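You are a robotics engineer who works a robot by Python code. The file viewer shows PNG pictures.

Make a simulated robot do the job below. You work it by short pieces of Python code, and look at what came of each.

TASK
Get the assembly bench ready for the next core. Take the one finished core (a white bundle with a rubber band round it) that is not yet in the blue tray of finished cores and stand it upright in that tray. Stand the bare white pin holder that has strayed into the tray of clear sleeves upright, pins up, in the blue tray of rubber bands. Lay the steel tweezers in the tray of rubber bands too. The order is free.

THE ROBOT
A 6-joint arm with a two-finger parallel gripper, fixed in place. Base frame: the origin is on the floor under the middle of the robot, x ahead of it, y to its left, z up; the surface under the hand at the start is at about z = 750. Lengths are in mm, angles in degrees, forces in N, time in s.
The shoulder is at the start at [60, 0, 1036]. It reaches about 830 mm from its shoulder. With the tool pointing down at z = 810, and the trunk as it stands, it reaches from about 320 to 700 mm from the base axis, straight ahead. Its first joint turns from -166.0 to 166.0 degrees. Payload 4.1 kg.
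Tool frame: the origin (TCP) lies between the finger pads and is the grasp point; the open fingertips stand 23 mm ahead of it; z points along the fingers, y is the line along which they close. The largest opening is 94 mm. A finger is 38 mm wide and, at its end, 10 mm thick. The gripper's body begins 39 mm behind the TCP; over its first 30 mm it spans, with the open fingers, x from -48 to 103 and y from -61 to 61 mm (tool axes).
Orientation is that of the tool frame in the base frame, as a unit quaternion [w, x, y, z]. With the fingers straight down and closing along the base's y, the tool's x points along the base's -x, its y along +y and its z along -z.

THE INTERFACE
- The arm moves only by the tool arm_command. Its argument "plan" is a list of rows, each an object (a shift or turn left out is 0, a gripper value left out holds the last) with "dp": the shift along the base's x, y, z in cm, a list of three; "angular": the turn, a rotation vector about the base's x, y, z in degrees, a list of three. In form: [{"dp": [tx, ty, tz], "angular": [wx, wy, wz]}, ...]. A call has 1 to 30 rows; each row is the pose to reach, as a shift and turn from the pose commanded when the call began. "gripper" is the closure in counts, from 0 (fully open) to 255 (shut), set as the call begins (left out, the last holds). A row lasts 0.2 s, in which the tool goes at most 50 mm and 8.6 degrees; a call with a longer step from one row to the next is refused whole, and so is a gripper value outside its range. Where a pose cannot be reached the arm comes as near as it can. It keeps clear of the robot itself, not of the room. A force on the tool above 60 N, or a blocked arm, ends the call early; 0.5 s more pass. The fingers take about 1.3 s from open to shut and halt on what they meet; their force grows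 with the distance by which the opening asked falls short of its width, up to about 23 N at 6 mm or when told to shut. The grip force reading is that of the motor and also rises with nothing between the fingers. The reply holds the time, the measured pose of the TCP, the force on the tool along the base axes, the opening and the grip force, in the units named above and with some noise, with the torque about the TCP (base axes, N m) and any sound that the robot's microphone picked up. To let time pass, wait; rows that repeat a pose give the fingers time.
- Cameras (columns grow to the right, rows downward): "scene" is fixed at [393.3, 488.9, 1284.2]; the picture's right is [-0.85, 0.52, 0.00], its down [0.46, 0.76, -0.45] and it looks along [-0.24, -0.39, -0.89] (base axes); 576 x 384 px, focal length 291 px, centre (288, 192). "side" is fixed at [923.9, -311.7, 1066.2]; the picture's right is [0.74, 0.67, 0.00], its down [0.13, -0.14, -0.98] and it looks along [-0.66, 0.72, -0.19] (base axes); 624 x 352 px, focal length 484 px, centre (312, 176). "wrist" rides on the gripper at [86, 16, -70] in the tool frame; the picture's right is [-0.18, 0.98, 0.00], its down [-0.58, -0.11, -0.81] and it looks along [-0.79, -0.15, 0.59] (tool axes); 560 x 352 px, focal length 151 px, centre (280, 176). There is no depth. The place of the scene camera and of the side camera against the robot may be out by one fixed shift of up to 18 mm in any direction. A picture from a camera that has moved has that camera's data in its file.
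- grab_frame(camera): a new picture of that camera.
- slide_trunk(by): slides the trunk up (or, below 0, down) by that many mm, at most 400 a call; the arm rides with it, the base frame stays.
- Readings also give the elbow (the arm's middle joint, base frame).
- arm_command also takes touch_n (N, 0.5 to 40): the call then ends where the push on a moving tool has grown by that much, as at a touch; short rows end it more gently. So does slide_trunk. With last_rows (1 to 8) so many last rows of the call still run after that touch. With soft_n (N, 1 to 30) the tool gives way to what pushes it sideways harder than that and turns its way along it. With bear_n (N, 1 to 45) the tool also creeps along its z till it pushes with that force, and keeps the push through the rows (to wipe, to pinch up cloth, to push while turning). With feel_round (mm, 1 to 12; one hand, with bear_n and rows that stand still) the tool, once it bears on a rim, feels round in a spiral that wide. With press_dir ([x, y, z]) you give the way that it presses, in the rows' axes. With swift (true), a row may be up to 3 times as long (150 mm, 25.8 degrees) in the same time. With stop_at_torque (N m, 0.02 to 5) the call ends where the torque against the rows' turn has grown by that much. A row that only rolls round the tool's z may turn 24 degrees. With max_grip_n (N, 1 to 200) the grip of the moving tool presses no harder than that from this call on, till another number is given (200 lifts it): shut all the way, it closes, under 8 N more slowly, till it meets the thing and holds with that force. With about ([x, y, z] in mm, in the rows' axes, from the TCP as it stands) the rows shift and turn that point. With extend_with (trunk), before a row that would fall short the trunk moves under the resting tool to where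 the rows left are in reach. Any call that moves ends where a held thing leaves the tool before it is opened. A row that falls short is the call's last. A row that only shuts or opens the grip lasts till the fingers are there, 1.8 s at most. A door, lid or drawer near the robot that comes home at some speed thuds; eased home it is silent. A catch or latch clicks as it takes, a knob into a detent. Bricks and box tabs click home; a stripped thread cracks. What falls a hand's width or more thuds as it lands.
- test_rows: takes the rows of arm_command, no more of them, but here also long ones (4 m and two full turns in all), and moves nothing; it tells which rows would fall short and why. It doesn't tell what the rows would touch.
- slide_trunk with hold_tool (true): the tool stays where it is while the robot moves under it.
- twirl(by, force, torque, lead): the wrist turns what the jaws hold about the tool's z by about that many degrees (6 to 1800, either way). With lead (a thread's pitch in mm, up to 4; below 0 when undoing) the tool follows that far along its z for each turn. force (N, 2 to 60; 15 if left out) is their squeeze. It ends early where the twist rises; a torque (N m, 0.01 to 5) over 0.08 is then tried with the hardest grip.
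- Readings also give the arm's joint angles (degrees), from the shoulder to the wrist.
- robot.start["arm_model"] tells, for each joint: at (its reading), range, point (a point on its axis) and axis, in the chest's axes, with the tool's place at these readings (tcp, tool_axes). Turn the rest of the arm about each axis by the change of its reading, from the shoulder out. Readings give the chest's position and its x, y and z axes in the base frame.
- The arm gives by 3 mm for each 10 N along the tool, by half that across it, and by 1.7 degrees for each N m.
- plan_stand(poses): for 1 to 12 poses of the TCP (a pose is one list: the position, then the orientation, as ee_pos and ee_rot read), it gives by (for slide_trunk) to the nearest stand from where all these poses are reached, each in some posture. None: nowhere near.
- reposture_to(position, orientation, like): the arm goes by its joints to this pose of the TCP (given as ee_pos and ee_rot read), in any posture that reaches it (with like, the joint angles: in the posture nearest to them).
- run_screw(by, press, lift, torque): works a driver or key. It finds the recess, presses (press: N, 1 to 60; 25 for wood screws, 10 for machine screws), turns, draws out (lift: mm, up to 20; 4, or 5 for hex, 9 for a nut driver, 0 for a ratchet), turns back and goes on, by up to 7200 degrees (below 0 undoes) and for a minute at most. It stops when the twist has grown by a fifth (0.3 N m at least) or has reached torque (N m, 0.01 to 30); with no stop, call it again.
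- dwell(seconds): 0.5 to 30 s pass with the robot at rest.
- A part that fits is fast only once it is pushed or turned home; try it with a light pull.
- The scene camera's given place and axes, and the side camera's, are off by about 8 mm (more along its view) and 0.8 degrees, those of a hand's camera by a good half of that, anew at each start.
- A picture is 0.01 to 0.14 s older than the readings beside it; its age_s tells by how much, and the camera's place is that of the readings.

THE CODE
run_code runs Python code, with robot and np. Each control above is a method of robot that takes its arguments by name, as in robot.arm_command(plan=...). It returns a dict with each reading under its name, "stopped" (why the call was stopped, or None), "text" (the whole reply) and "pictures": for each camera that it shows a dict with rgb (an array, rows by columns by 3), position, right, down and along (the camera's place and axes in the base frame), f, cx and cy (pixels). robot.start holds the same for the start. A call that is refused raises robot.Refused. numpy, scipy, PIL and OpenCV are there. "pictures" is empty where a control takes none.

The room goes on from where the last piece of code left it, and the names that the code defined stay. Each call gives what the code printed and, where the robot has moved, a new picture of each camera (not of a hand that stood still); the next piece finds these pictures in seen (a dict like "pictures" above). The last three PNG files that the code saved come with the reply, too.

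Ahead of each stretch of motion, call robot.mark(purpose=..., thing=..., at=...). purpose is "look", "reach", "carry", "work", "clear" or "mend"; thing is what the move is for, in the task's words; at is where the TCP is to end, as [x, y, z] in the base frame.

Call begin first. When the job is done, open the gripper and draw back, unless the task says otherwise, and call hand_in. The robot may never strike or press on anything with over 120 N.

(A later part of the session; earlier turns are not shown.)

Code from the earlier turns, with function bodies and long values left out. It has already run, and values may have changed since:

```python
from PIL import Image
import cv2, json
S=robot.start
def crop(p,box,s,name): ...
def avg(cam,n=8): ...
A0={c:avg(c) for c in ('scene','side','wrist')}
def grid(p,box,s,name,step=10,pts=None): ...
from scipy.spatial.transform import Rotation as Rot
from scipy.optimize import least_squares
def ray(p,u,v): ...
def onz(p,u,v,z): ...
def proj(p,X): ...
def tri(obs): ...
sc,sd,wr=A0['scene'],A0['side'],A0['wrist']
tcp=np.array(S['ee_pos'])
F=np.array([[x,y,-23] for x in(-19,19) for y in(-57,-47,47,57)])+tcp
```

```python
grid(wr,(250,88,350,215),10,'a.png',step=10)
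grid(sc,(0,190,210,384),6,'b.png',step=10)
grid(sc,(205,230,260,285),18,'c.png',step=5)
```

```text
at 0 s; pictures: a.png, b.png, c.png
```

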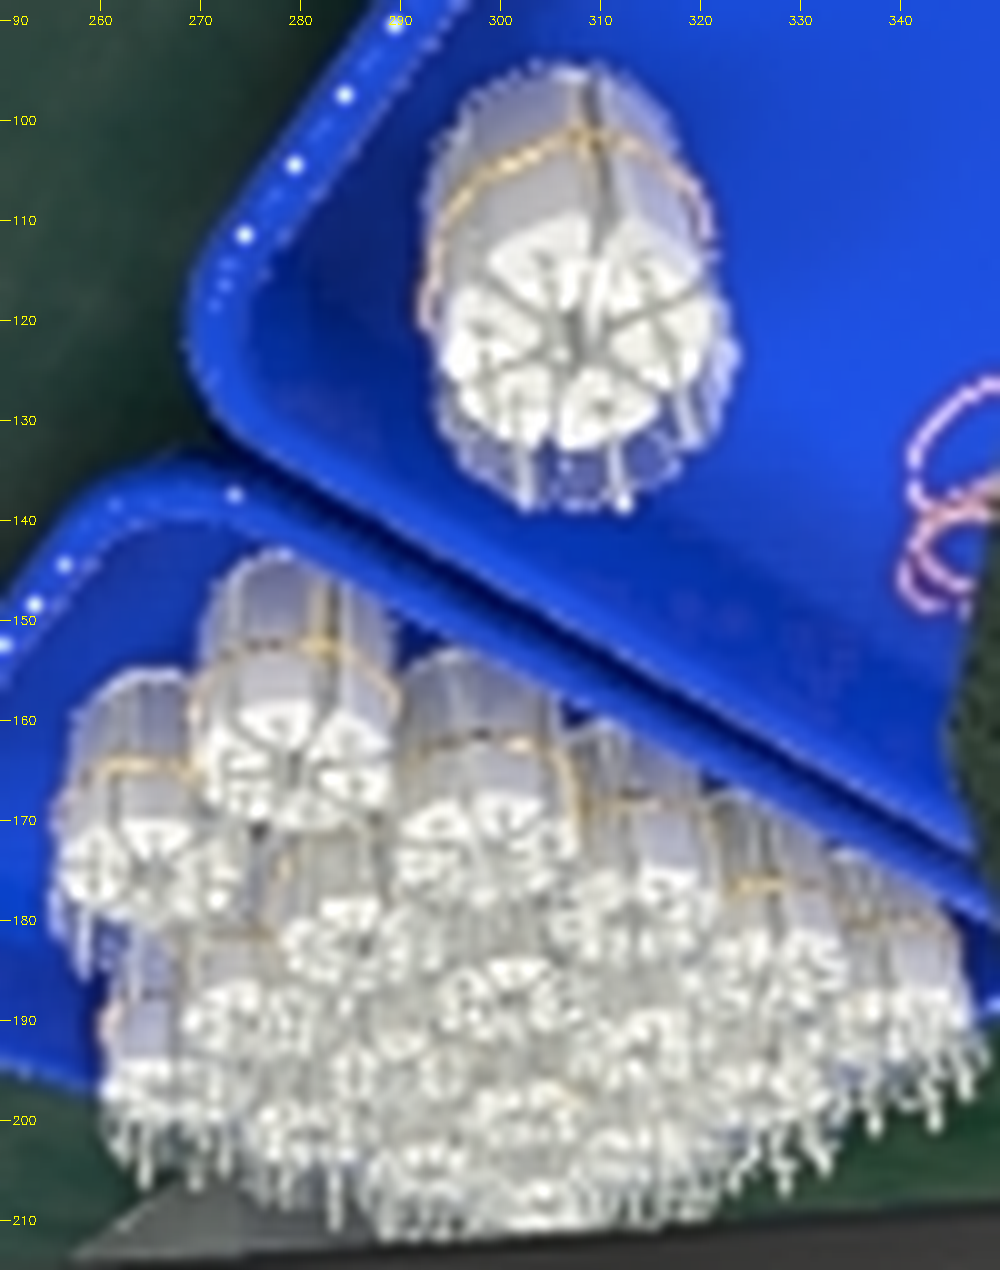

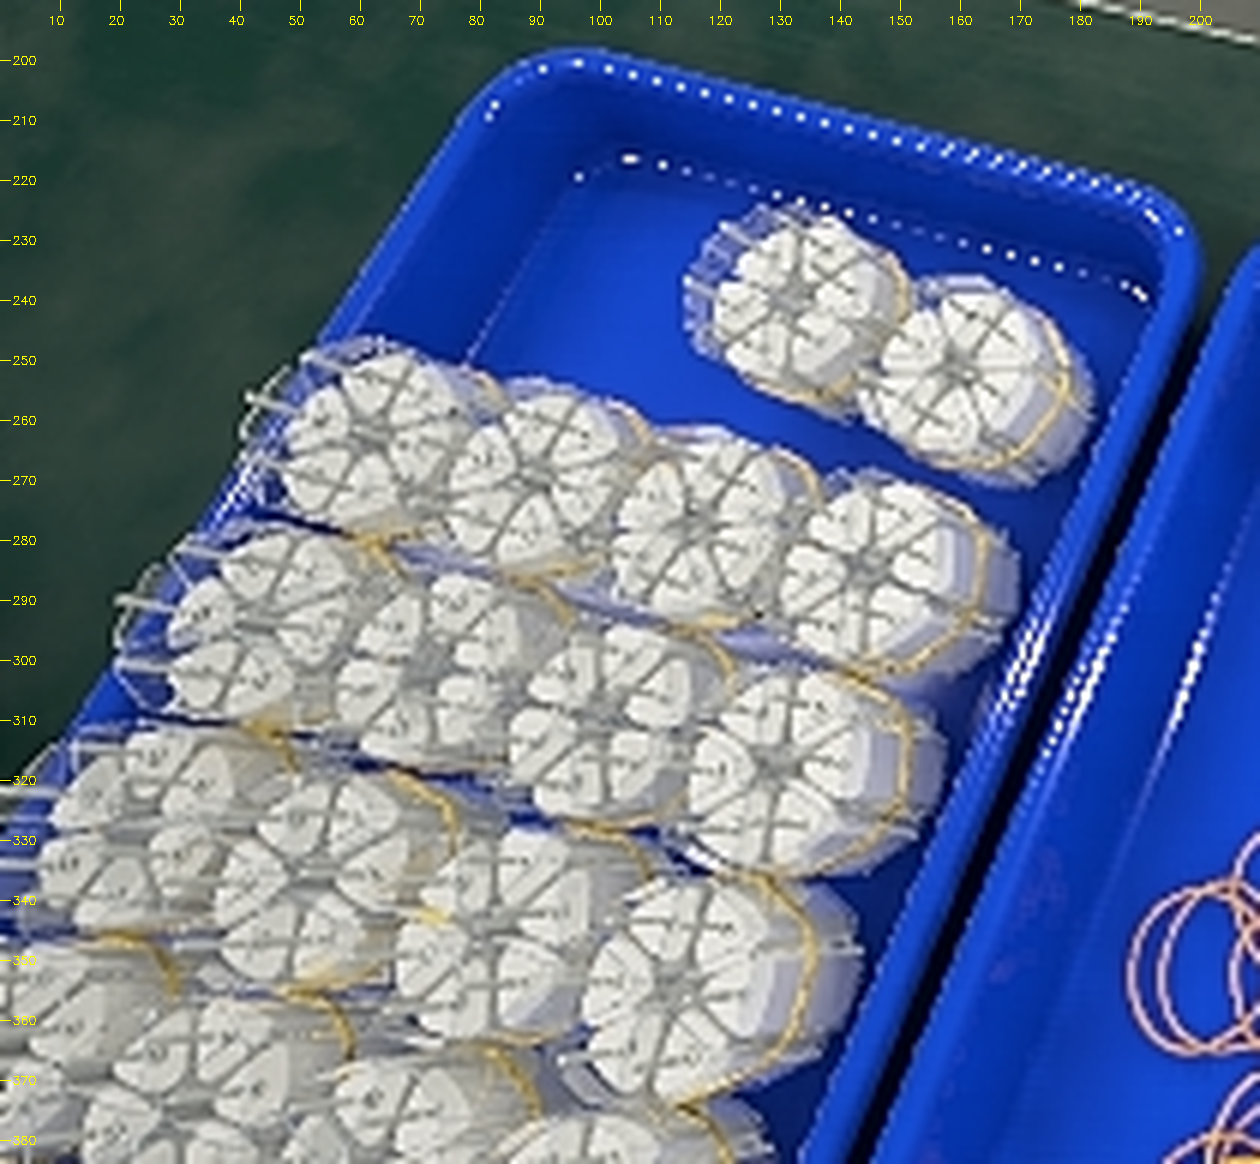

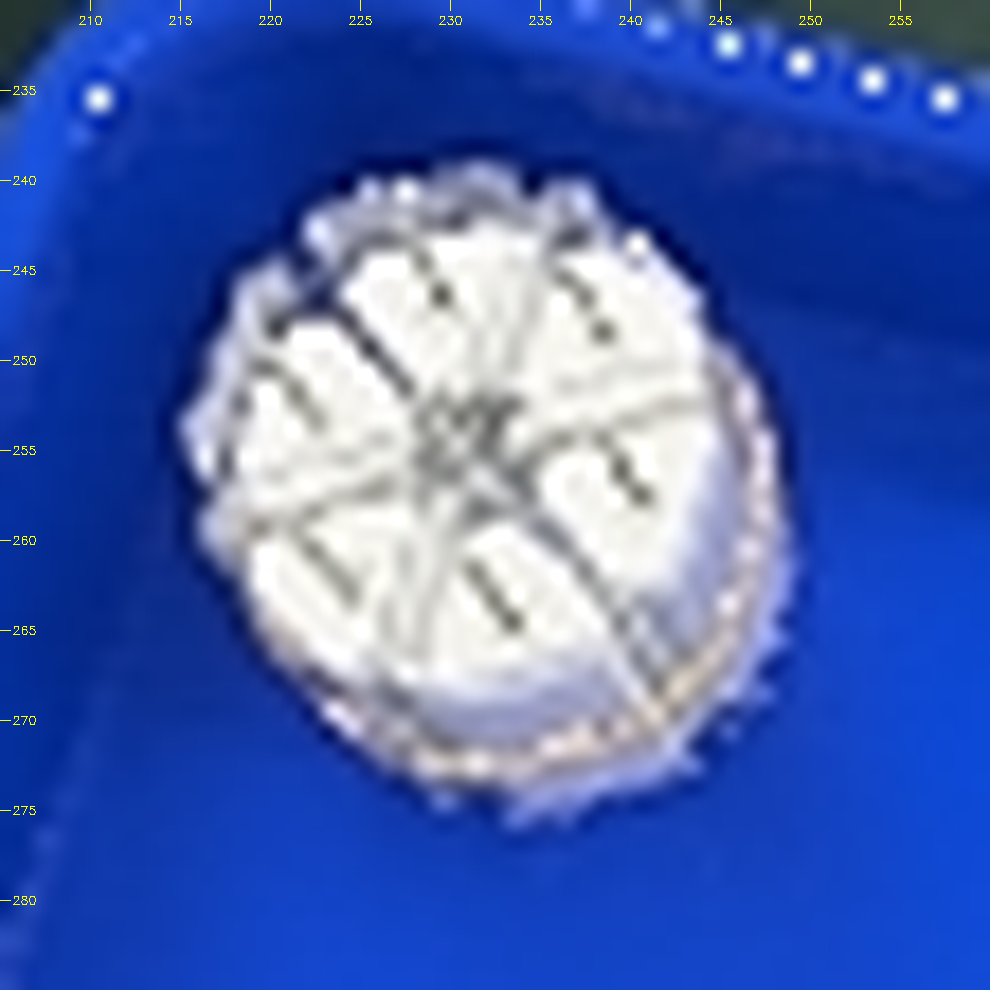

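```python
def Rc(p):
    M=np.c_[p['right'],p['down'],p['along']]; U,_,V=np.linalg.svd(M); return U@V
def corr(p,d):
    R=Rc(p); q=dict(p); q['position']=p['position']+R@d[:3]
    R2=R@Rot.from_rotvec(np.radians(d[3:6])).as_matrix()
    q['right'],q['down'],q['along']=R2.T; return q
R0=np.diag([-1.,1,-1]); tcp0=np.array([336.9,291.1,966.3])
camT=R0.T@(wr['position']-tcp0); camR=R0.T@Rc(wr); print(camT)
def toolpose(pw):
    R=Rc(pw)@camR.T; return pw['position']-R@camT,R
known=[] # (cam,pic,X,u,v,sig)
for (x,y),(u,v) in {(-19,-57):(273.2,160.2),(19,-57):(288.3,162.6),(19,-47):(292,162),(-19,47):(315.2,154),(19,47):(330,156),(19,57):(333.3,155.5)}.items():
    known.append(('side',sd,tcp0+[x,y,-23],u,v,0.6))
for (x,y),(u,v) in {(-19,-47):(227,147),(-19,-57):(216,148.7),(19,-47):(244.3,174.5),(-19,47):(352.3,128.3),(-19,57):(366.5,126.3),(19,47):(344.2,162)}.items():
    known.append(('wrist',wr,tcp0+[x,y,-23],u,v,1.0))
free={
'c0':[('scene',sc,231.3,255.4),('side',sd,341.7,236.7),('wrist',wr,307.6,121.5)],
'c1':[('scene',sc,159.7,252),('side',sd,365,261.5),('wrist',wr,279.3,164.7)],
'c2':[('scene',sc,132.3,239.5),('side',sd,365.6,276),('wrist',wr,265,175)],
'c3':[('scene',sc,144.5,284),('wrist',wr,298,173)],
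'c4':[('scene',sc,129.7,317.7),('wrist',wr,313.2,179.5)],
'c5':[('scene',sc,112.7,354.5),('wrist',wr,327.5,185.3)],
'c6':[('scene',sc,116,277.5),('wrist',wr,286,182.3)],
'disc':[('scene',sc,454,318),('side',sd,327.5,203.5)],
'twe':[('scene',sc,407.5,251.5),('side',sd,287.5,218.5)],
'twt':[('scene',sc,452,250),('side',sd,279,210)],
}
samez=[['c0','c1','c2','c3','c4','c5','c6'],['twe','twt']]
zprior={'twe':(754,3)}
CI={'scene':0,'side':1,'wrist':2}
def bundle(verbose=True):
    names=list(free)
    X0=np.array([tri([(o[1],o[2],o[3]) for o in free[n]])[0] for n in names])
    def res(x,show=False):
        D=x[:18].reshape(3,6); sh=x[18:21]; X=dict(zip(names,x[21:].reshape(-1,3))); r=[]
        for c,p,Y,u,v,s in known:
            e=proj(corr(p,D[CI[c]]),Y)[0]-[u,v]; r+=list(e/s)
            if show: print('k',c,e)
        for n in names:
            es=[]
            for o in free[n]:
                e=proj(corr(o[1],D[CI[o[0]]]),X[n])[0]-o[2:4]; r+=list(e/(o[4] if len(o)>4 else 0.5)); es.append(e)
            if show: print(n,X[n],*es)
        for g in samez:
            z=np.array([X[n][2] for n in g]); r+=list((z-z.mean())/1.0)
        for n,(z,s) in zprior.items(): r.append((X[n][2]-z)/s)
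        for i,p in((0,sc),(1,sd)):
            r+=list((D[i,:3]-Rc(p).T@sh)/[5,5,8]); r+=list(D[i,3:]/0.55)
        r+=list(sh/8); r+=list(D[2,:3]/[3.5,3.5,5]); r+=list(D[2,3:]/0.35)
        return np.array(r)
    o=least_squares(res,np.r_[np.zeros(21),X0.ravel()],loss='soft_l1',f_scale=2)
    if verbose: res(o.x,True)
    D=o.x[:18].reshape(3,6); print(np.array2string(D,precision=2),o.x[18:21],o.cost)
    return D,dict(zip(names,o.x[21:].reshape(-1,3)))
D,X=bundle()
def C(c,p): return corr(p,D[CI[c]])
```

```text
[ 85.7  16.3 -70.2]
k side [-0.3  0.1]
k side [0.3 0.1]
k side [0.9 0. ]
k side [-0.9 -0.1]
k side [-0.2 -0. ]
k side [ 0.1 -0.1]
k wrist [ 0.1 -0.3]
k wrist [-0.4 -0.3]
k wrist [0.6 0.3]
k wrist [-0.6 -0.2]
k wrist [ 0.4 -0.5]
k wrist [-0.5  1.2]
c0 [402.  318.6 806.5] [-0.  -0.1] [0.1 0.1] [ 0.1 -0.1]
c1 [503.9 250.2 806.2] [-0.  -0.3] [0.1 0. ] [ 0.2 -0.1]
c2 [537.6 205.6 806. ] [0.  0.3] [-0.2 -0.1] [-0.2  0.3]
c3 [542.9 289.  806.4] [-0.  0.] [-0.1 -0.1]
c4 [578.4 326.  806.3] [-0.1 -0.1] [ 0.1 -0.1]
c5 [614.1 362.6 806.6] [0.2 0.2] [-0.6  0. ]
c6 [579.7 254.4 806. ] [-0.1 -0.2] [0.4 0.1]
disc [133.8 589.5 770.9] [ 0.  -0.1] [0.1 0. ]
twe [115.4 464.8 753.6] [ 0. -0.] [0.1 0. ]
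twt [ 41.7 505.9 753.5] [-0.   0.1] [-0.1 -0.1]
[[  1.68 -12.56  -1.8    0.4   -0.26  -0.32]
 [ -7.43  -5.65   0.06   0.27  -0.35  -0.18]
 [ -7.47  -6.03  -2.31   0.01  -0.2    0.01]] [-5.2 -5.4  5.4] 11.705018328699872
at 0 s; pictures: none, as the robot has not moved
```

```python
scc,sdc,wrc=C('scene',sc),C('side',sd),C('wrist',wr)
th=np.radians(45.5); eb=np.array([np.cos(th),np.sin(th),0]); ea=np.array([-np.sin(th),np.cos(th),0])
def AB(X): X=np.asarray(X); return np.stack([X@ea,X@eb,X[...,2]],-1)
def XY(a,b,z): return a*ea+b*eb+np.array([0,0,z])
def top(p,z,ar,br,s,name,step=50,pts=None):
    a=np.arange(ar[0],ar[1],1/s); b=np.arange(br[0],br[1],1/s)
    AA,BB=np.meshgrid(a,b); W=AA[...,None]*ea+BB[...,None]*eb+[0,0,z]
    uv=proj(p,W.reshape(-1,3)).reshape(*AA.shape,2).astype(np.float32)-0.5
    im=cv2.remap(p['rgb'],uv[...,0],uv[...,1],cv2.INTER_CUBIC)
    for k in range(int(np.ceil(ar[0]/step))*step,ar[1],step):
        x=int((k-ar[0])*s); cv2.putText(im,str(k),(x-12,14),0,0.4,(255,255,0),1)
        for j in range(int(np.ceil(br[0]/step))*step,br[1],step):
            y=int((j-br[0])*s); cv2.drawMarker(im,(x,y),(255,255,0),cv2.MARKER_CROSS,7,1)
    for j in range(int(np.ceil(br[0]/step))*step,br[1],step):
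        cv2.putText(im,str(j),(2,int((j-br[0])*s)+4),0,0.4,(255,255,0),1)
    if pts is not None:
        for q in AB(np.atleast_2d(pts)): cv2.circle(im,(int((q[0]-ar[0])*s),int((q[1]-br[0])*s)),2,(255,0,0),-1)
    Image.fromarray(im).save(name)
for n in X: print(n,AB(X[n]))
top(scc,753,(-380,460),(350,750),2,'a.png')
top(wrc,753,(-380,460),(350,750),2,'b.png')
# rim height: tray-2 corner region in both
for z in (785,790,795,800):
    print(z,'front rim outer',AB(onz(scc,250,231.3,z)),AB(onz(wrc,287.5,88,z)),AB(onz(sdc,310.2,235,z)),'side rim',AB(onz(scc,193.5,268,z)),AB(onz(wrc,300,149.5,z)))
# core height from side
def onplane(p,u,v,P,n):
    d=ray(p,u,v); return p['position']+d*((P-p['position'])@n)/(d@n)
for uv in[(341.5,221.7),(328,229),(355.6,229),(327,247),(328,240),(355,240)]: print(uv,AB(onplane(sdc,*uv,X['c0'],ea)))
for uv in[(350.7,311.5),(378.3,311.5),(348,305),(381.5,305),(347,287),(383.3,287)]: print(uv,AB(onplane(sdc,*uv,X['c2'],ea)))
top(scc,794,(-380,460),(350,750),2,'c.png')
```

```text
c0 [-63.4 509.  806.5]
c1 [-184.   531.6  806.2]
c2 [-239.3  523.4  806. ]
c3 [-184.7  586.6  806.4]
c4 [-184.1  637.9  806.3]
c5 [-183.8  689.1  806.6]
c6 [-235.2  587.8  806. ]
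disc [317.7 514.3 770.9]
twe [243.4 412.4 753.6]
twt [324.9 390.  753.5]
785 front rim outer [-49.9 453.8 785. ] [-46.4 455.  785. ] [ 15.8 456.8 785. ] side rim [-125.3  540.8  785. ] [-135.8  554.6  785. ]
790 front rim outer [-48.8 455.4 790. ] [-44.7 453.6 790. ] [  0.2 456.1 790. ] side rim [-123.5  541.5  790. ] [-132.4  551.2  790. ]
795 front rim outer [-47.7 457.  795. ] [-43.  452.2 795. ] [-15.3 455.5 795. ] side rim [-121.6  542.3  795. ] [-128.9  547.8  795. ]
800 front rim outer [-46.6 458.6 800. ] [-41.3 450.8 800. ] [-30.9 454.8 800. ] side rim [-119.8  543.   800. ] [-125.4  544.4  800. ]
(341.5, 221.7) [-63.4 508.1 834. ]
(328, 229) [-63.4 484.6 821. ]
(355.6, 229) [-63.4 533.2 820.4]
(327, 247) [-63.4 483.1 788. ]
(328, 240) [-63.4 484.7 800.9]
(355, 240) [-63.4 532.5 800.2]
(350.7, 311.5) [-239.3  503.5  752.7]
(378.3, 311.5) [-239.3  543.2  751.8]
(348, 305) [-239.3  499.5  762.7]
(381.5, 305) [-239.3  547.5  761.7]
(347, 287) [-239.3  497.7  790. ]
(383.3, 287) [-239.3  549.3  789. ]
at 0 s; pictures: a.png, b.png, c.png
```

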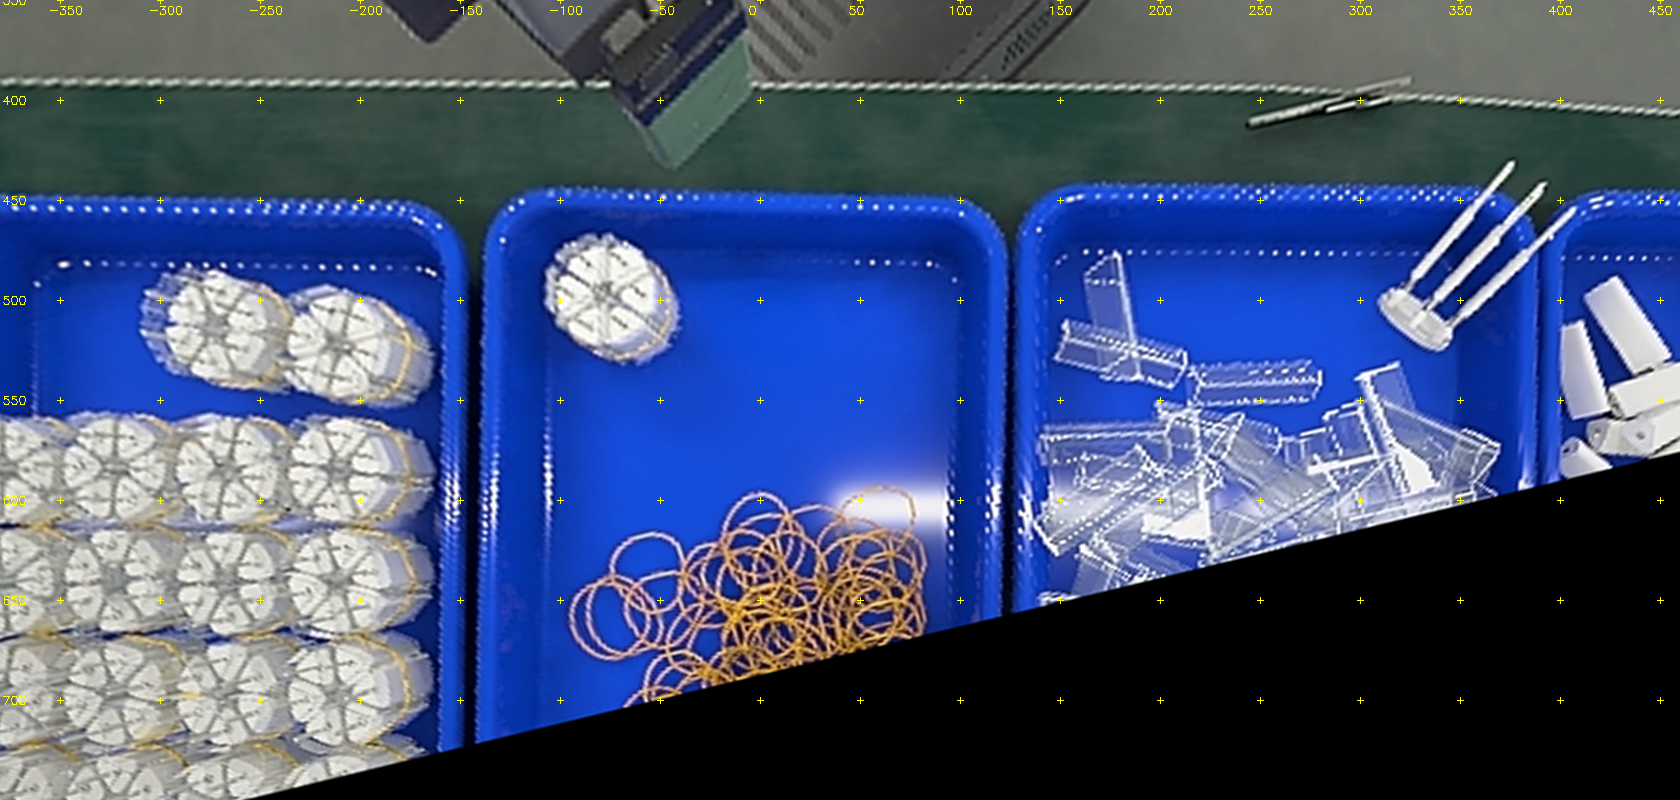

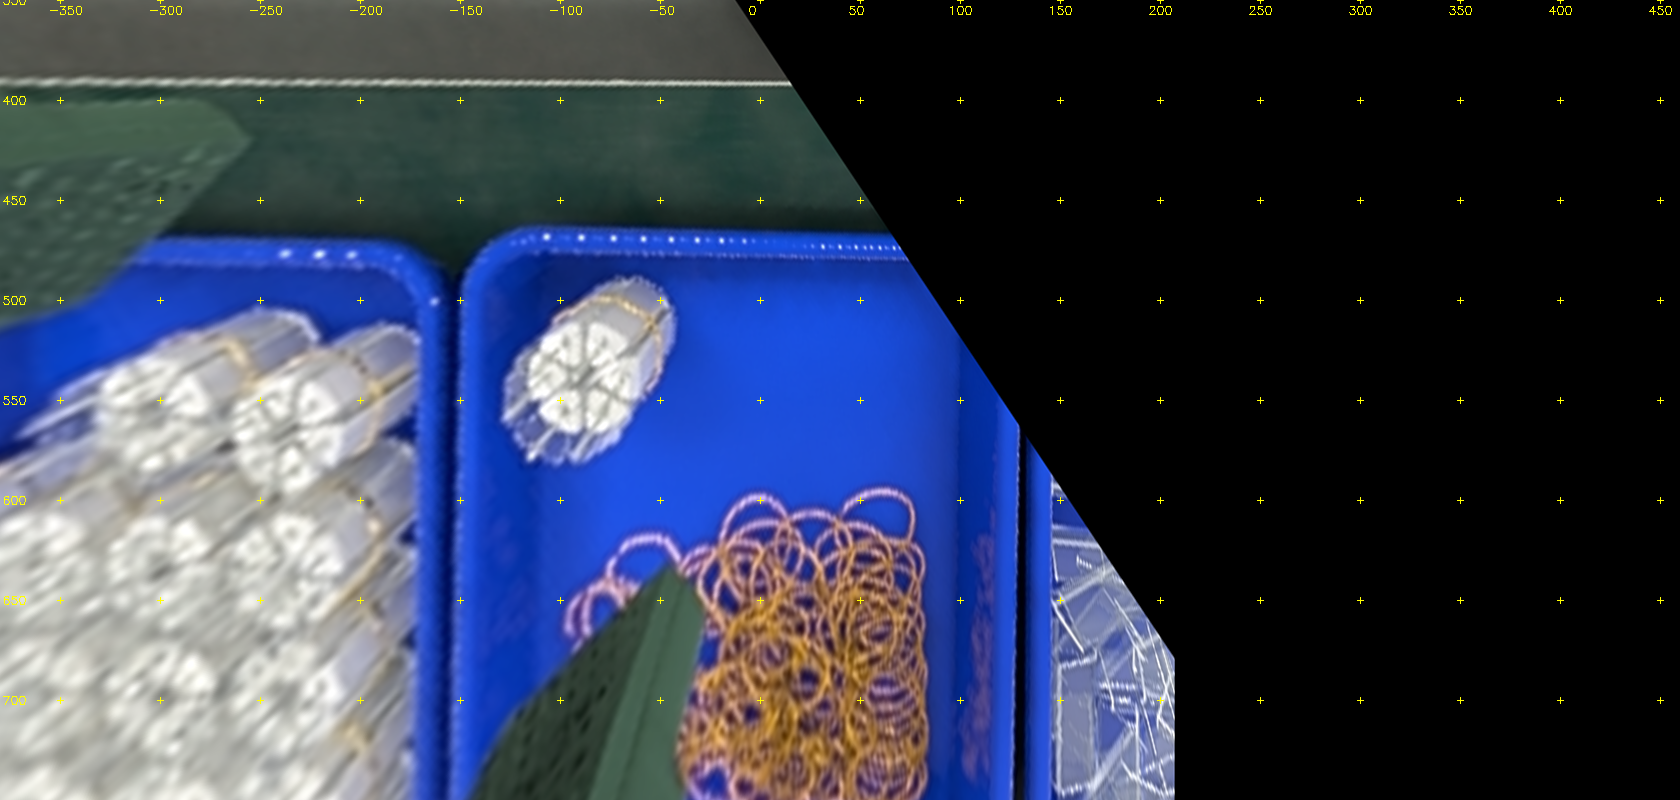

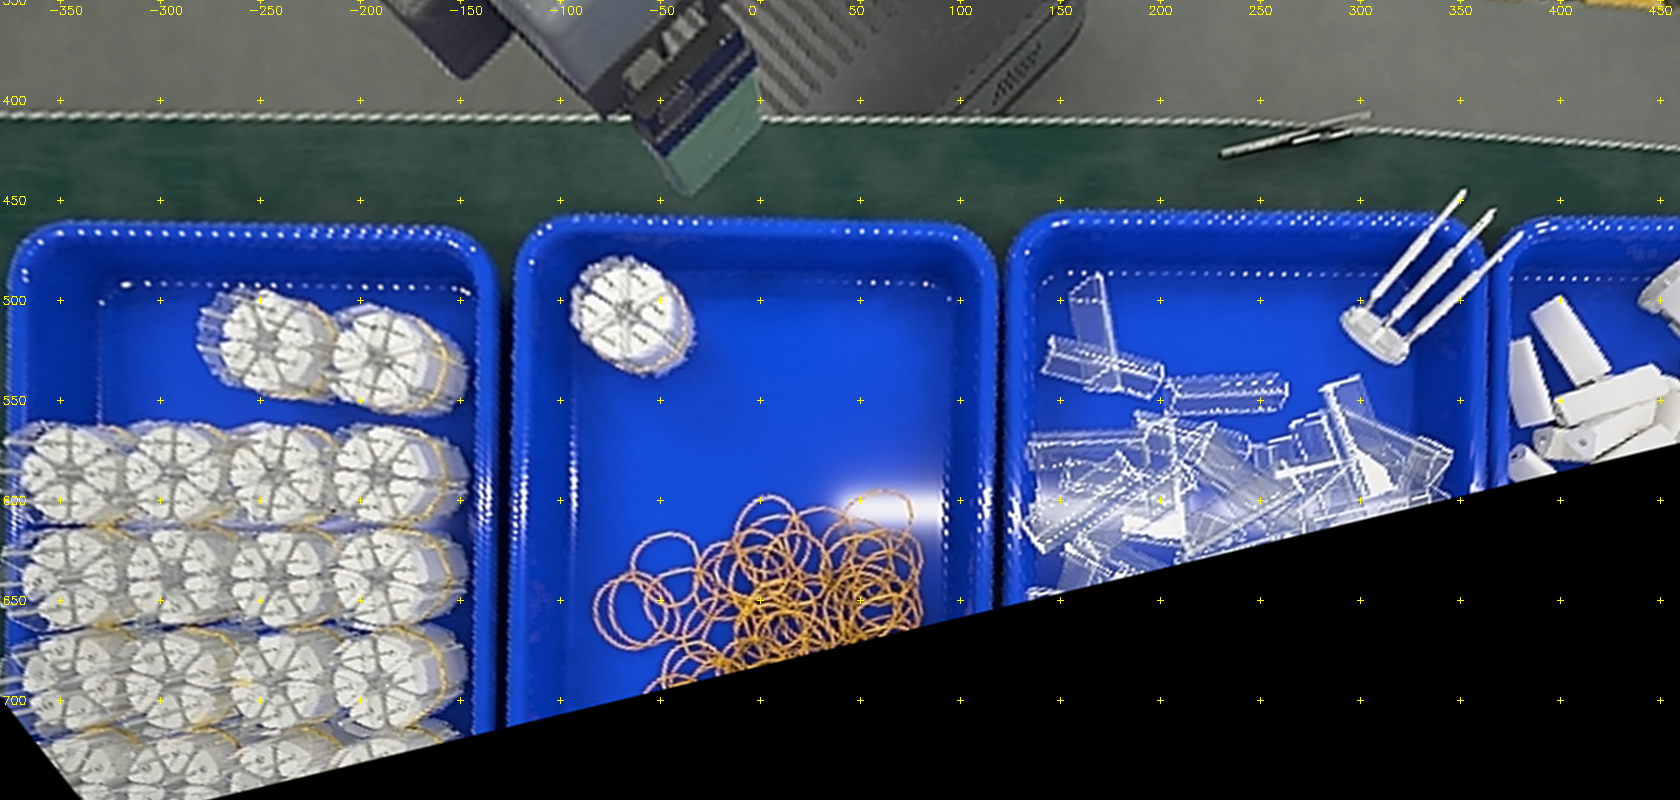

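```python
holes=[(229.5,246.5),(238.5,248.5),(240.7,257.7),(233.5,264.8),(224.7,263),(222.7,253.7)]
H=AB(np.array([onz(scc,*h,806.3) for h in holes])); c=H.mean(0); print(c,np.degrees(np.arctan2(H[:,1]-c[1],H[:,0]-c[0]))%60,np.linalg.norm(H-c,axis=1))
top(scc,802,(-200,160),(430,650),4,'a.png',step=20)
top(wrc,802,(-200,160),(430,650),4,'b.png',step=20)
grid(sd,(296,172,340,214),24,'c.png',step=5)
```

```text
[-62.8 509.3 806.3] [58.8 57.3 59.1  0.  56.3 58.5] [16.6 16.3 16.  16.1 16.2 15.8]
at 0 s; pictures: a.png, b.png, c.png
```

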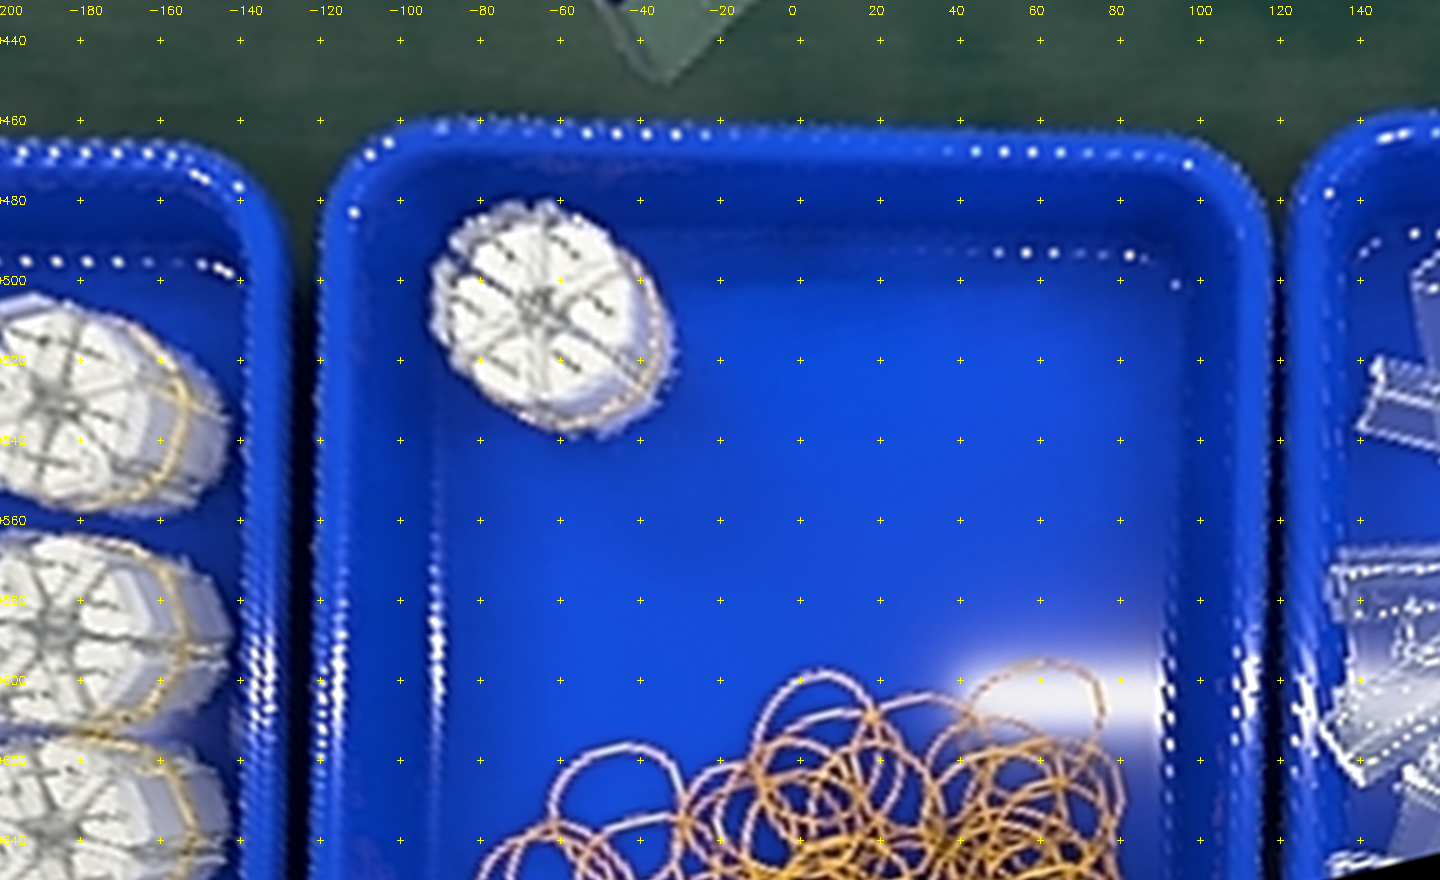

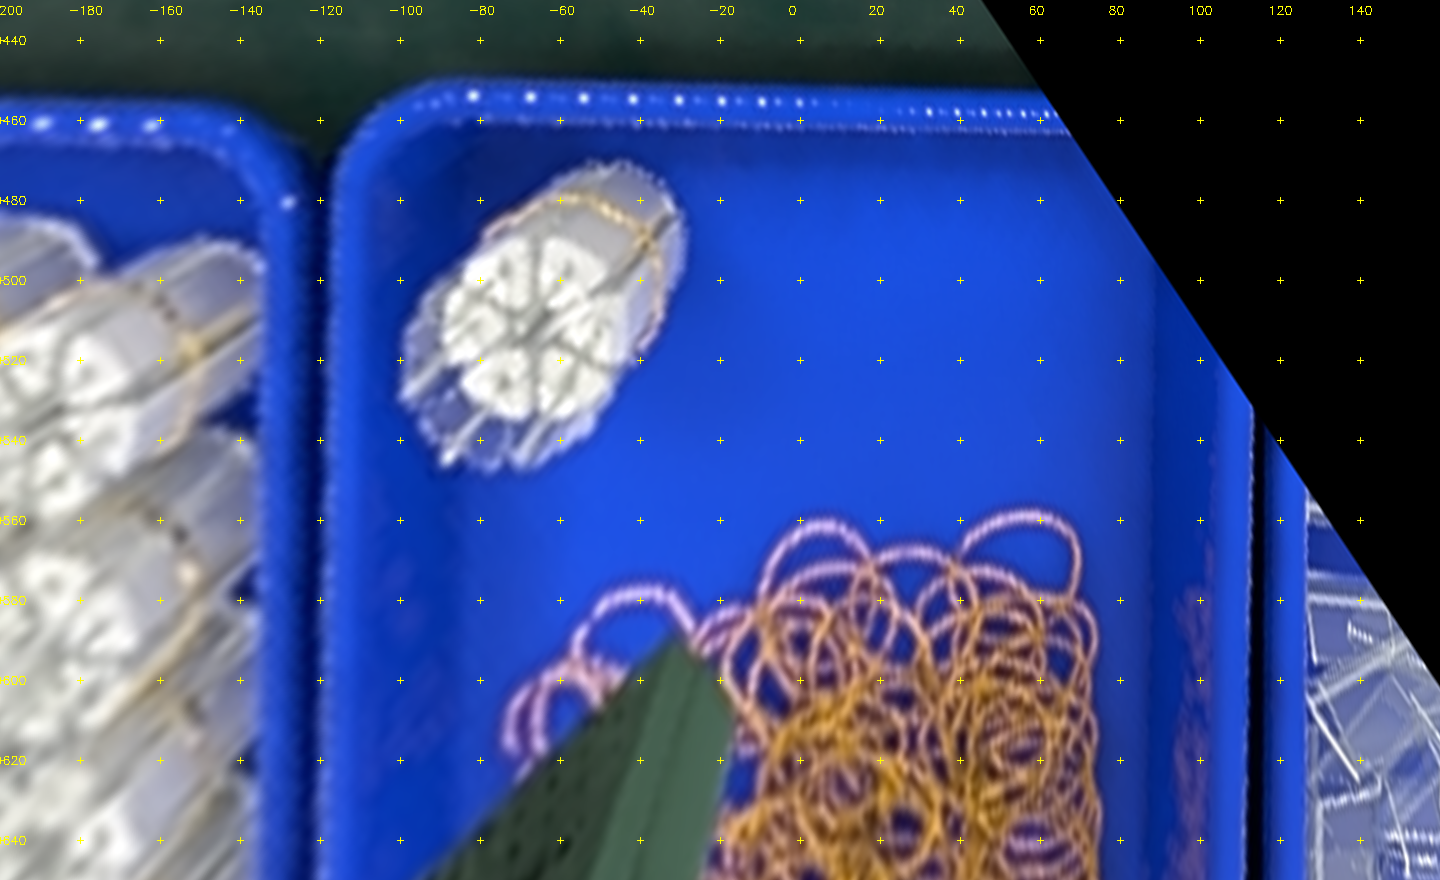

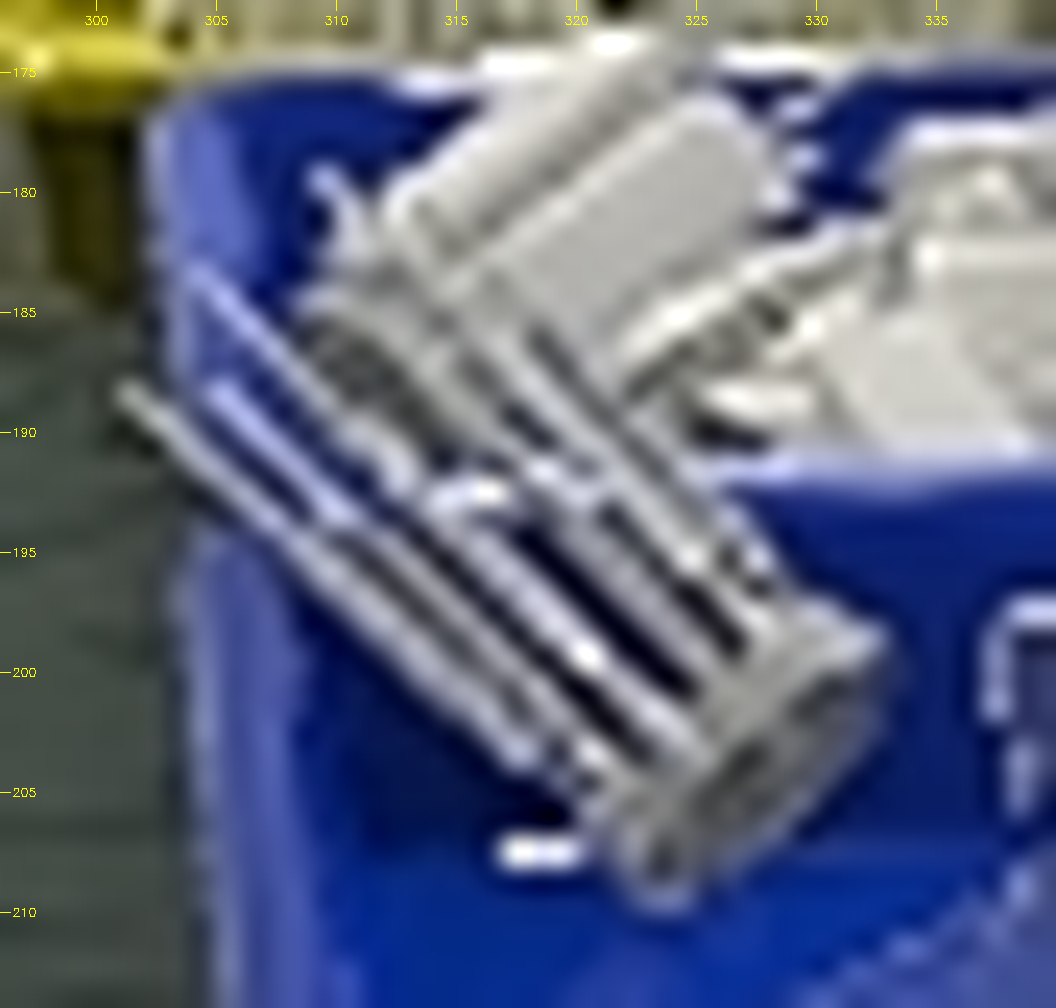

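```python
from scipy.spatial.transform import Slerp
from scipy.ndimage import gaussian_filter1d
cmdP=tcp0.copy(); cmdR=R0.copy()
def cnt(mm): return int(round((94-mm)/94*255))
def Rdown(deg): # tool y turned by deg about z from the bench direction ea
    return Rot.from_euler('z',45.5+deg,degrees=True).as_matrix()@R0
def mkpath(wps,v=170,w=35,blend=14,P=None,R=None):
    P=cmdP if P is None else P; R=cmdR if R is None else R
    Ps=[P]+[np.array(x[0],float) for x in wps]; Rs=[R]+[x[1] for x in wps]
    L=[np.linalg.norm(Ps[i+1]-Ps[i]) for i in range(len(wps))]
    cl=np.r_[0,np.cumsum(L)]+np.arange(len(Ps))*1e-6
    k=[i for i,r in enumerate(Rs) if r is not None]
    RR=Slerp(cl[k],Rot.from_matrix([Rs[i] for i in k]))(cl)
    T=[max(L[i]/v,np.degrees((RR[i+1]*RR[i].inv()).magnitude())/w,1e-3) for i in range(len(wps))]
    ct=np.r_[0,np.cumsum(T)]; tt=np.linspace(0,ct[-1],1001)
    PP=np.c_[[np.interp(tt,ct,[p[i] for p in Ps]) for i in range(3)]].T
    if len(wps)>1 and blend:
        sg=blend/v/ct[-1]*1000; E=np.r_[2*PP[0]-PP[:0:-1],PP,2*PP[-1]-PP[-2::-1]]
        PP=gaussian_filter1d(E,sg,axis=0)[1000:2001]
    n=int(np.ceil(ct[-1]/0.2))+2
    wt=np.minimum(1,np.minimum(np.arange(n)+1,n-np.arange(n))/3.); s=np.cumsum(wt)/wt.sum(); s[-1]=1
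    sl=Slerp(ct,RR)
    return [(np.array([np.interp(x*ct[-1],tt,PP[:,i]) for i in range(3)]),sl(min(x*ct[-1],ct[-1])).as_matrix()) for x in s]
def rows(path):
    return [{'dp':[float(x) for x in (p-cmdP)/10],'angular':[float(x) for x in np.degrees(Rot.from_matrix(R@cmdR.T).as_rotvec())]} for p,R in path]
def quatR(q): return Rot.from_quat([q[1],q[2],q[3],q[0]]).as_matrix()
def run(path,**kw):
    global cmdP,cmdR,last
    r=robot.arm_command(plan=rows(path),**kw); last=r
    if r['stopped']: cmdP,cmdR=np.array(r['ee_pos']),quatR(r['ee_rot']); print(r['text'])
    else: cmdP,cmdR=path[-1][0].copy(),path[-1][1].copy()
    pw=r['pictures'].get('wrist')
    print('t',r['time'],'rows',len(path),'cmd',AB(cmdP),'meas',AB(np.array(r['ee_pos'])),'cam',AB(toolpose(pw)[0]) if pw else None,'F',r['force'],'gap',r['finger_gap'],r['grip_force'],'J',r['joint angles'],'stop',r['stopped'],{k:v for k,v in r.items() if 'sound' in k})
    return r
core=XY(-63,509.2,0)
Rg=Rdown(1.5)
path=mkpath([(core+[0,0,895],Rg),(core+[0,0,872],Rg)])
print(robot.test_rows(plan=rows(path+[(core+[0,0,808],Rg),(XY(-312,521,890),Rg),(XY(-312,521,808),Rg)]))['text'])
robot.mark(purpose='reach',thing='finished core',at=[float(x) for x in core+[0,0,808]])
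r=run(path,gripper=cnt(66))
```

```text
every row is in reach
t 2.5 rows 10 cmd [-63.  509.2 872. ] meas [-62.2 510.5 871.7] cam None F [-0.9, 0.4, 0.0] gap 66.0 0.1 J [-42.9, 35.4, 0.0, 101.4, 0.4, 43.1, -4.4] stop None {}
at 3 s; pictures: scene, wrist, side
```

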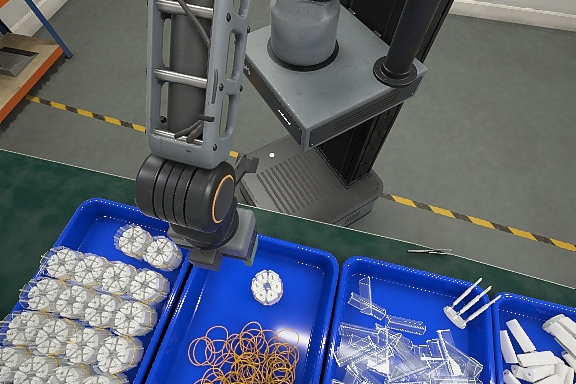

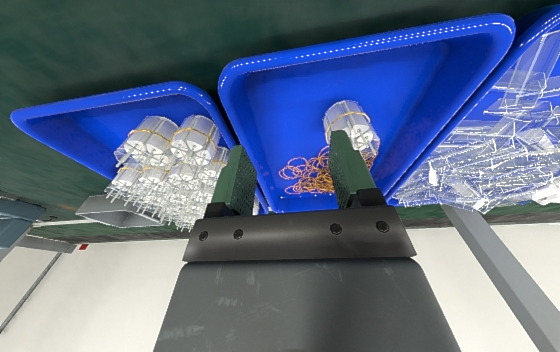

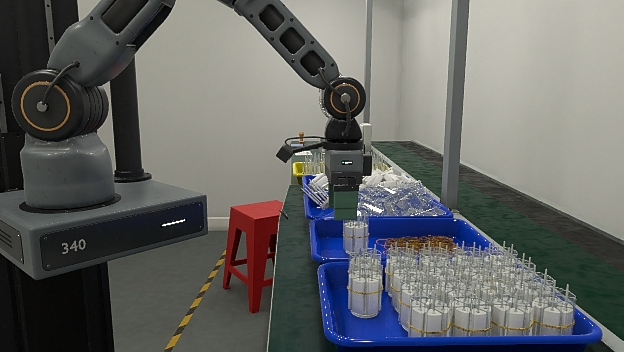

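```python
print(last['text'], last['pictures'].keys())
A1={c:avg(c) for c in ('scene','side','wrist')}
print(AB(toolpose(A1['wrist'])[0]), np.degrees(Rot.from_matrix(toolpose(A1['wrist'])[1]@cmdR.T).as_rotvec()))
grid(A1['scene'],(240,260,295,315),18,'a.png',step=5)
grid(A1['wrist'],(310,90,390,165),13,'b.png',step=5)
def fingers(P,R,gap): return np.array([P+R@[x,s*(gap/2+t),23] for x in(-19,19) for s in(-1,1) for t in(0,10)])
grid(A1['side'],(320,180,400,265),12,'c.png',step=5,pts=proj(sdc,fingers(*toolpose(A1['wrist']),66)))
```

```text
time: 2.5
ee_pos: [402.2, 320.5, 871.7]
ee_rot: [0.0, -0.399, 0.917, 0.003]
force: [-0.9, 0.4, 0.0]
wrist_torque: [0.0, 0.01, -0.04]
finger_gap: 66.0
grip_force: 0.1
joint angles: [-42.9, 35.4, 0.0, 101.4, 0.4, 43.1, -4.4]
elbow: [215.9, 143.8, 1270.7]
joints allow a turn about the tool's z of: [170.0, -160.0]
trunk travel left (down, up): [-466.0, 124.0]
chest position: [-0.2, 0.4, 1036.1]
chest axes: [[1.0, 0.0, 0.0], [0.0, 1.0, -0.0001], [0.0, 0.0001, 1.0]] dict_keys([])
[-63.4 508.7 872.3] [0.3 0.1 0. ]
at 3 s; pictures: a.png, b.png, c.png
```

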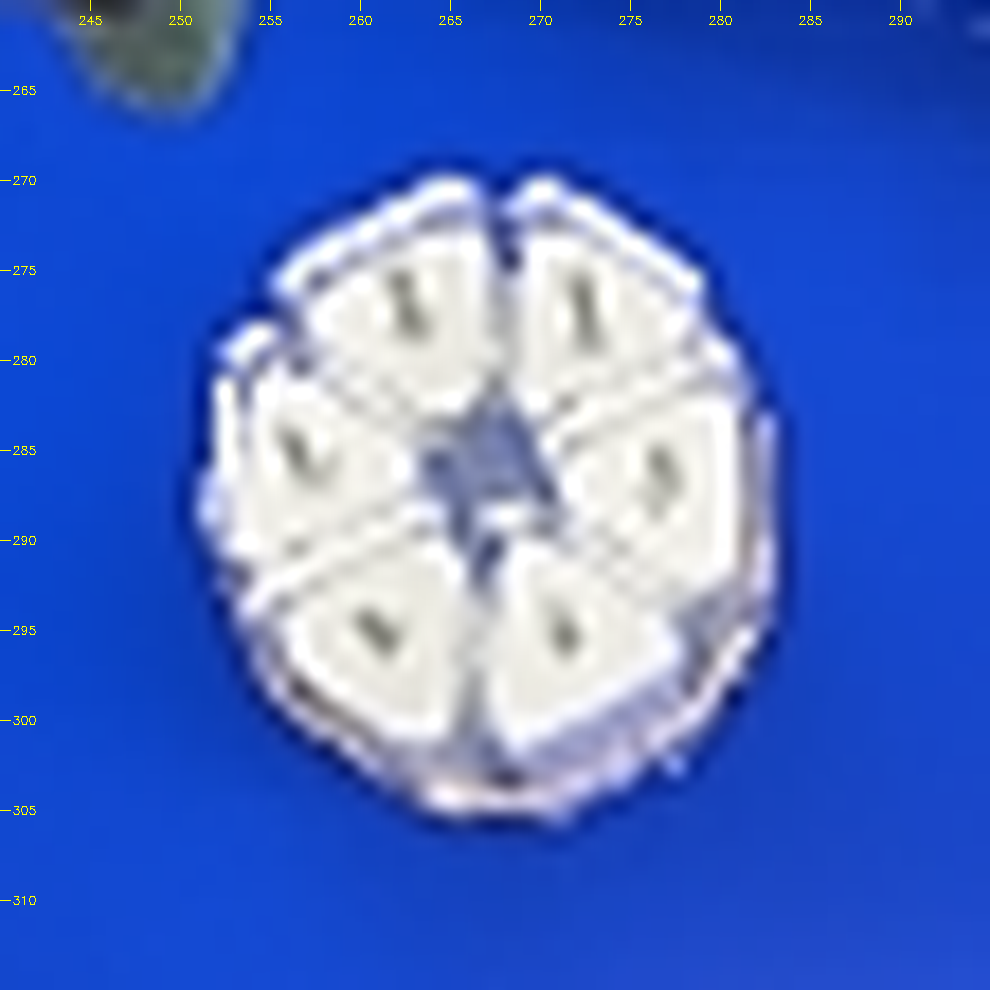

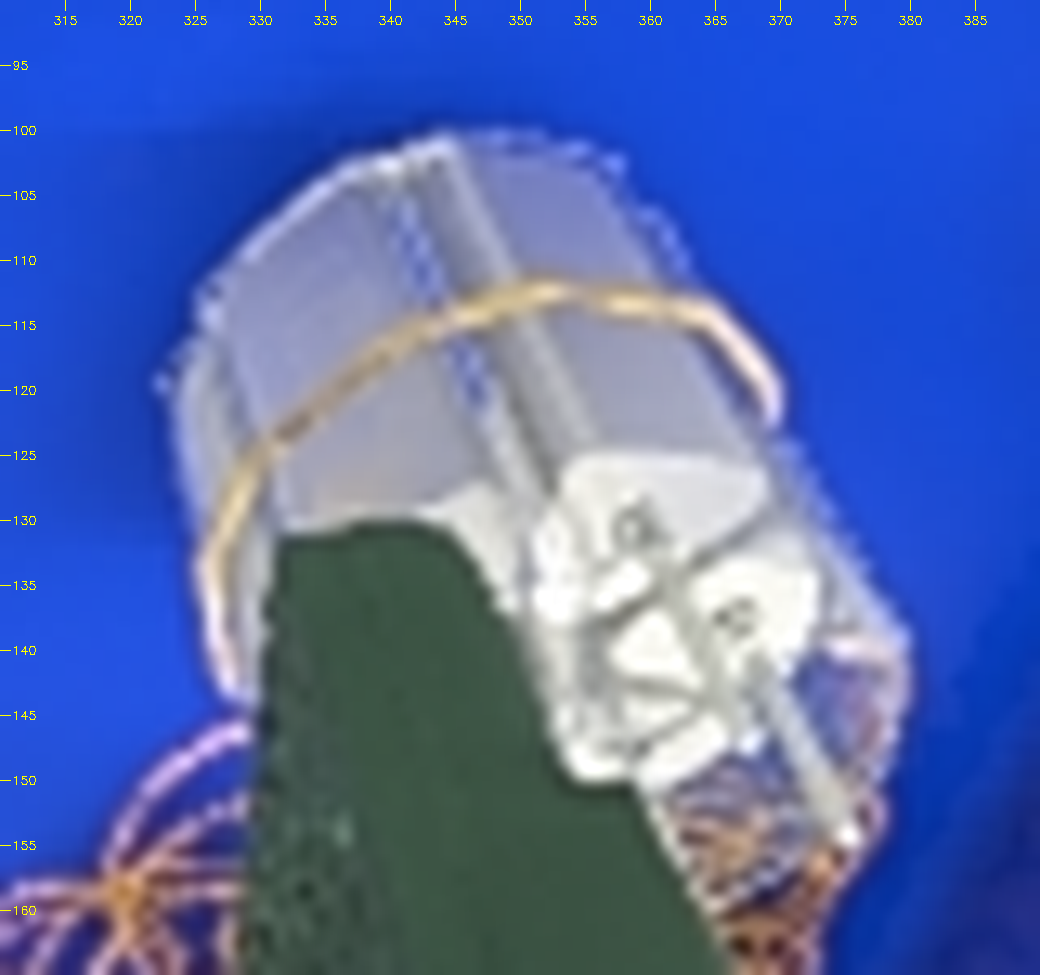

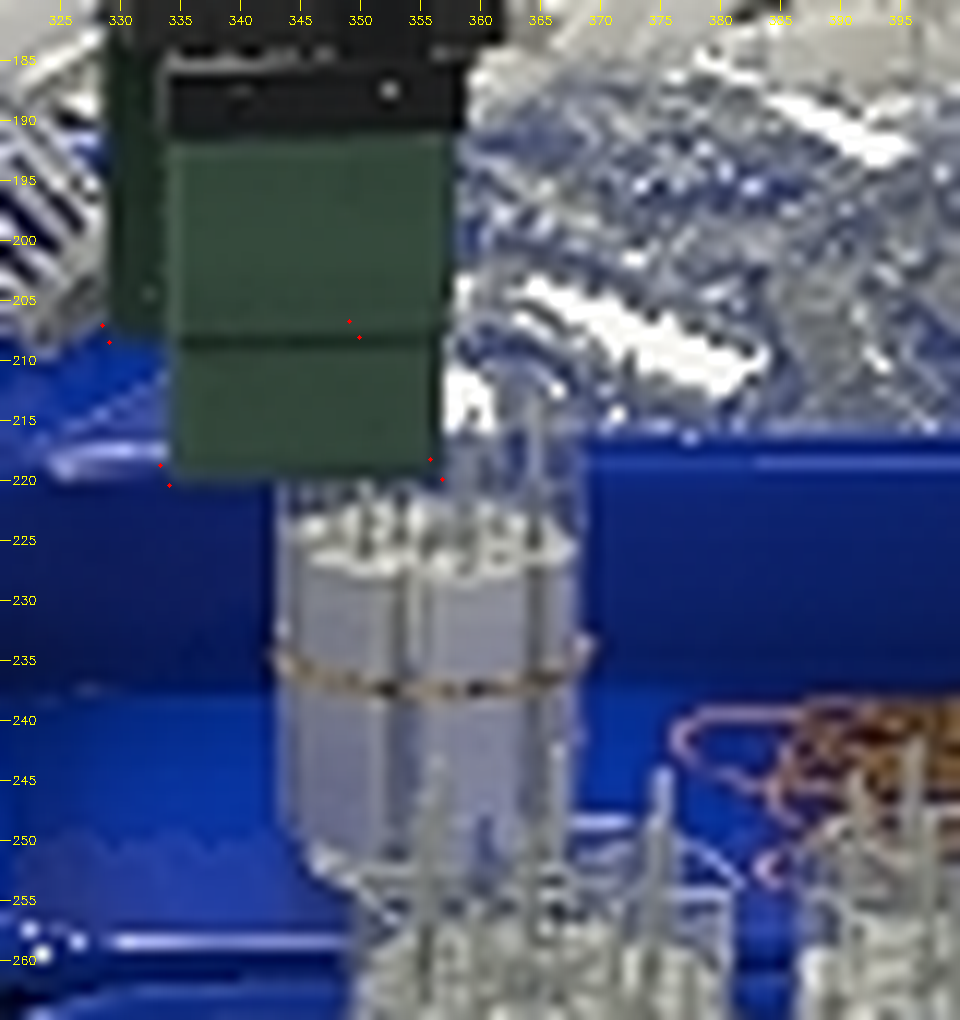

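```python
holes=[(263,278.3),(272.8,279),(277,287.7),(271.5,296.3),(261.7,296),(257.5,286.8)]
H=AB(np.array([onz(scc,*h,806.3) for h in holes])); c=H.mean(0); print(c,np.degrees(np.arctan2(H[:,1]-c[1],H[:,0]-c[0]))%60,np.linalg.norm(H-c,axis=1))
w1=C('wrist',A1['wrist'])
print(AB(onz(w1,359,130.5,806.3)),AB(onz(w1,366.5,137.5,806.3)),H)
print(proj(sdc,XY(*c)))
d=np.abs(A1['scene']['rgb'].astype(int)-A0['scene']['rgb']).clip(0,60)*4
Image.fromarray(d.astype(np.uint8)).resize((1152,768)).save('a.png')
```

```text
[  9.6 544.8 806.3] [48.7 50.  48.8 48.8 48.5 49.1] [15.9 15.6 15.7 15.6 15.7 15.7]
[ 10.5 528.1 806.3] [ 21.1 539.2 806.3] [[ -0.9 532.8 806.3]
 [ 14.9 530.1 806.3]
 [ 25.  541.7 806.3]
 [ 19.8 556.5 806.3]
 [  4.6 559.7 806.3]
 [ -5.9 547.8 806.3]]
[[356.3 224.7]]
at 3 s; pictures: a.png
```

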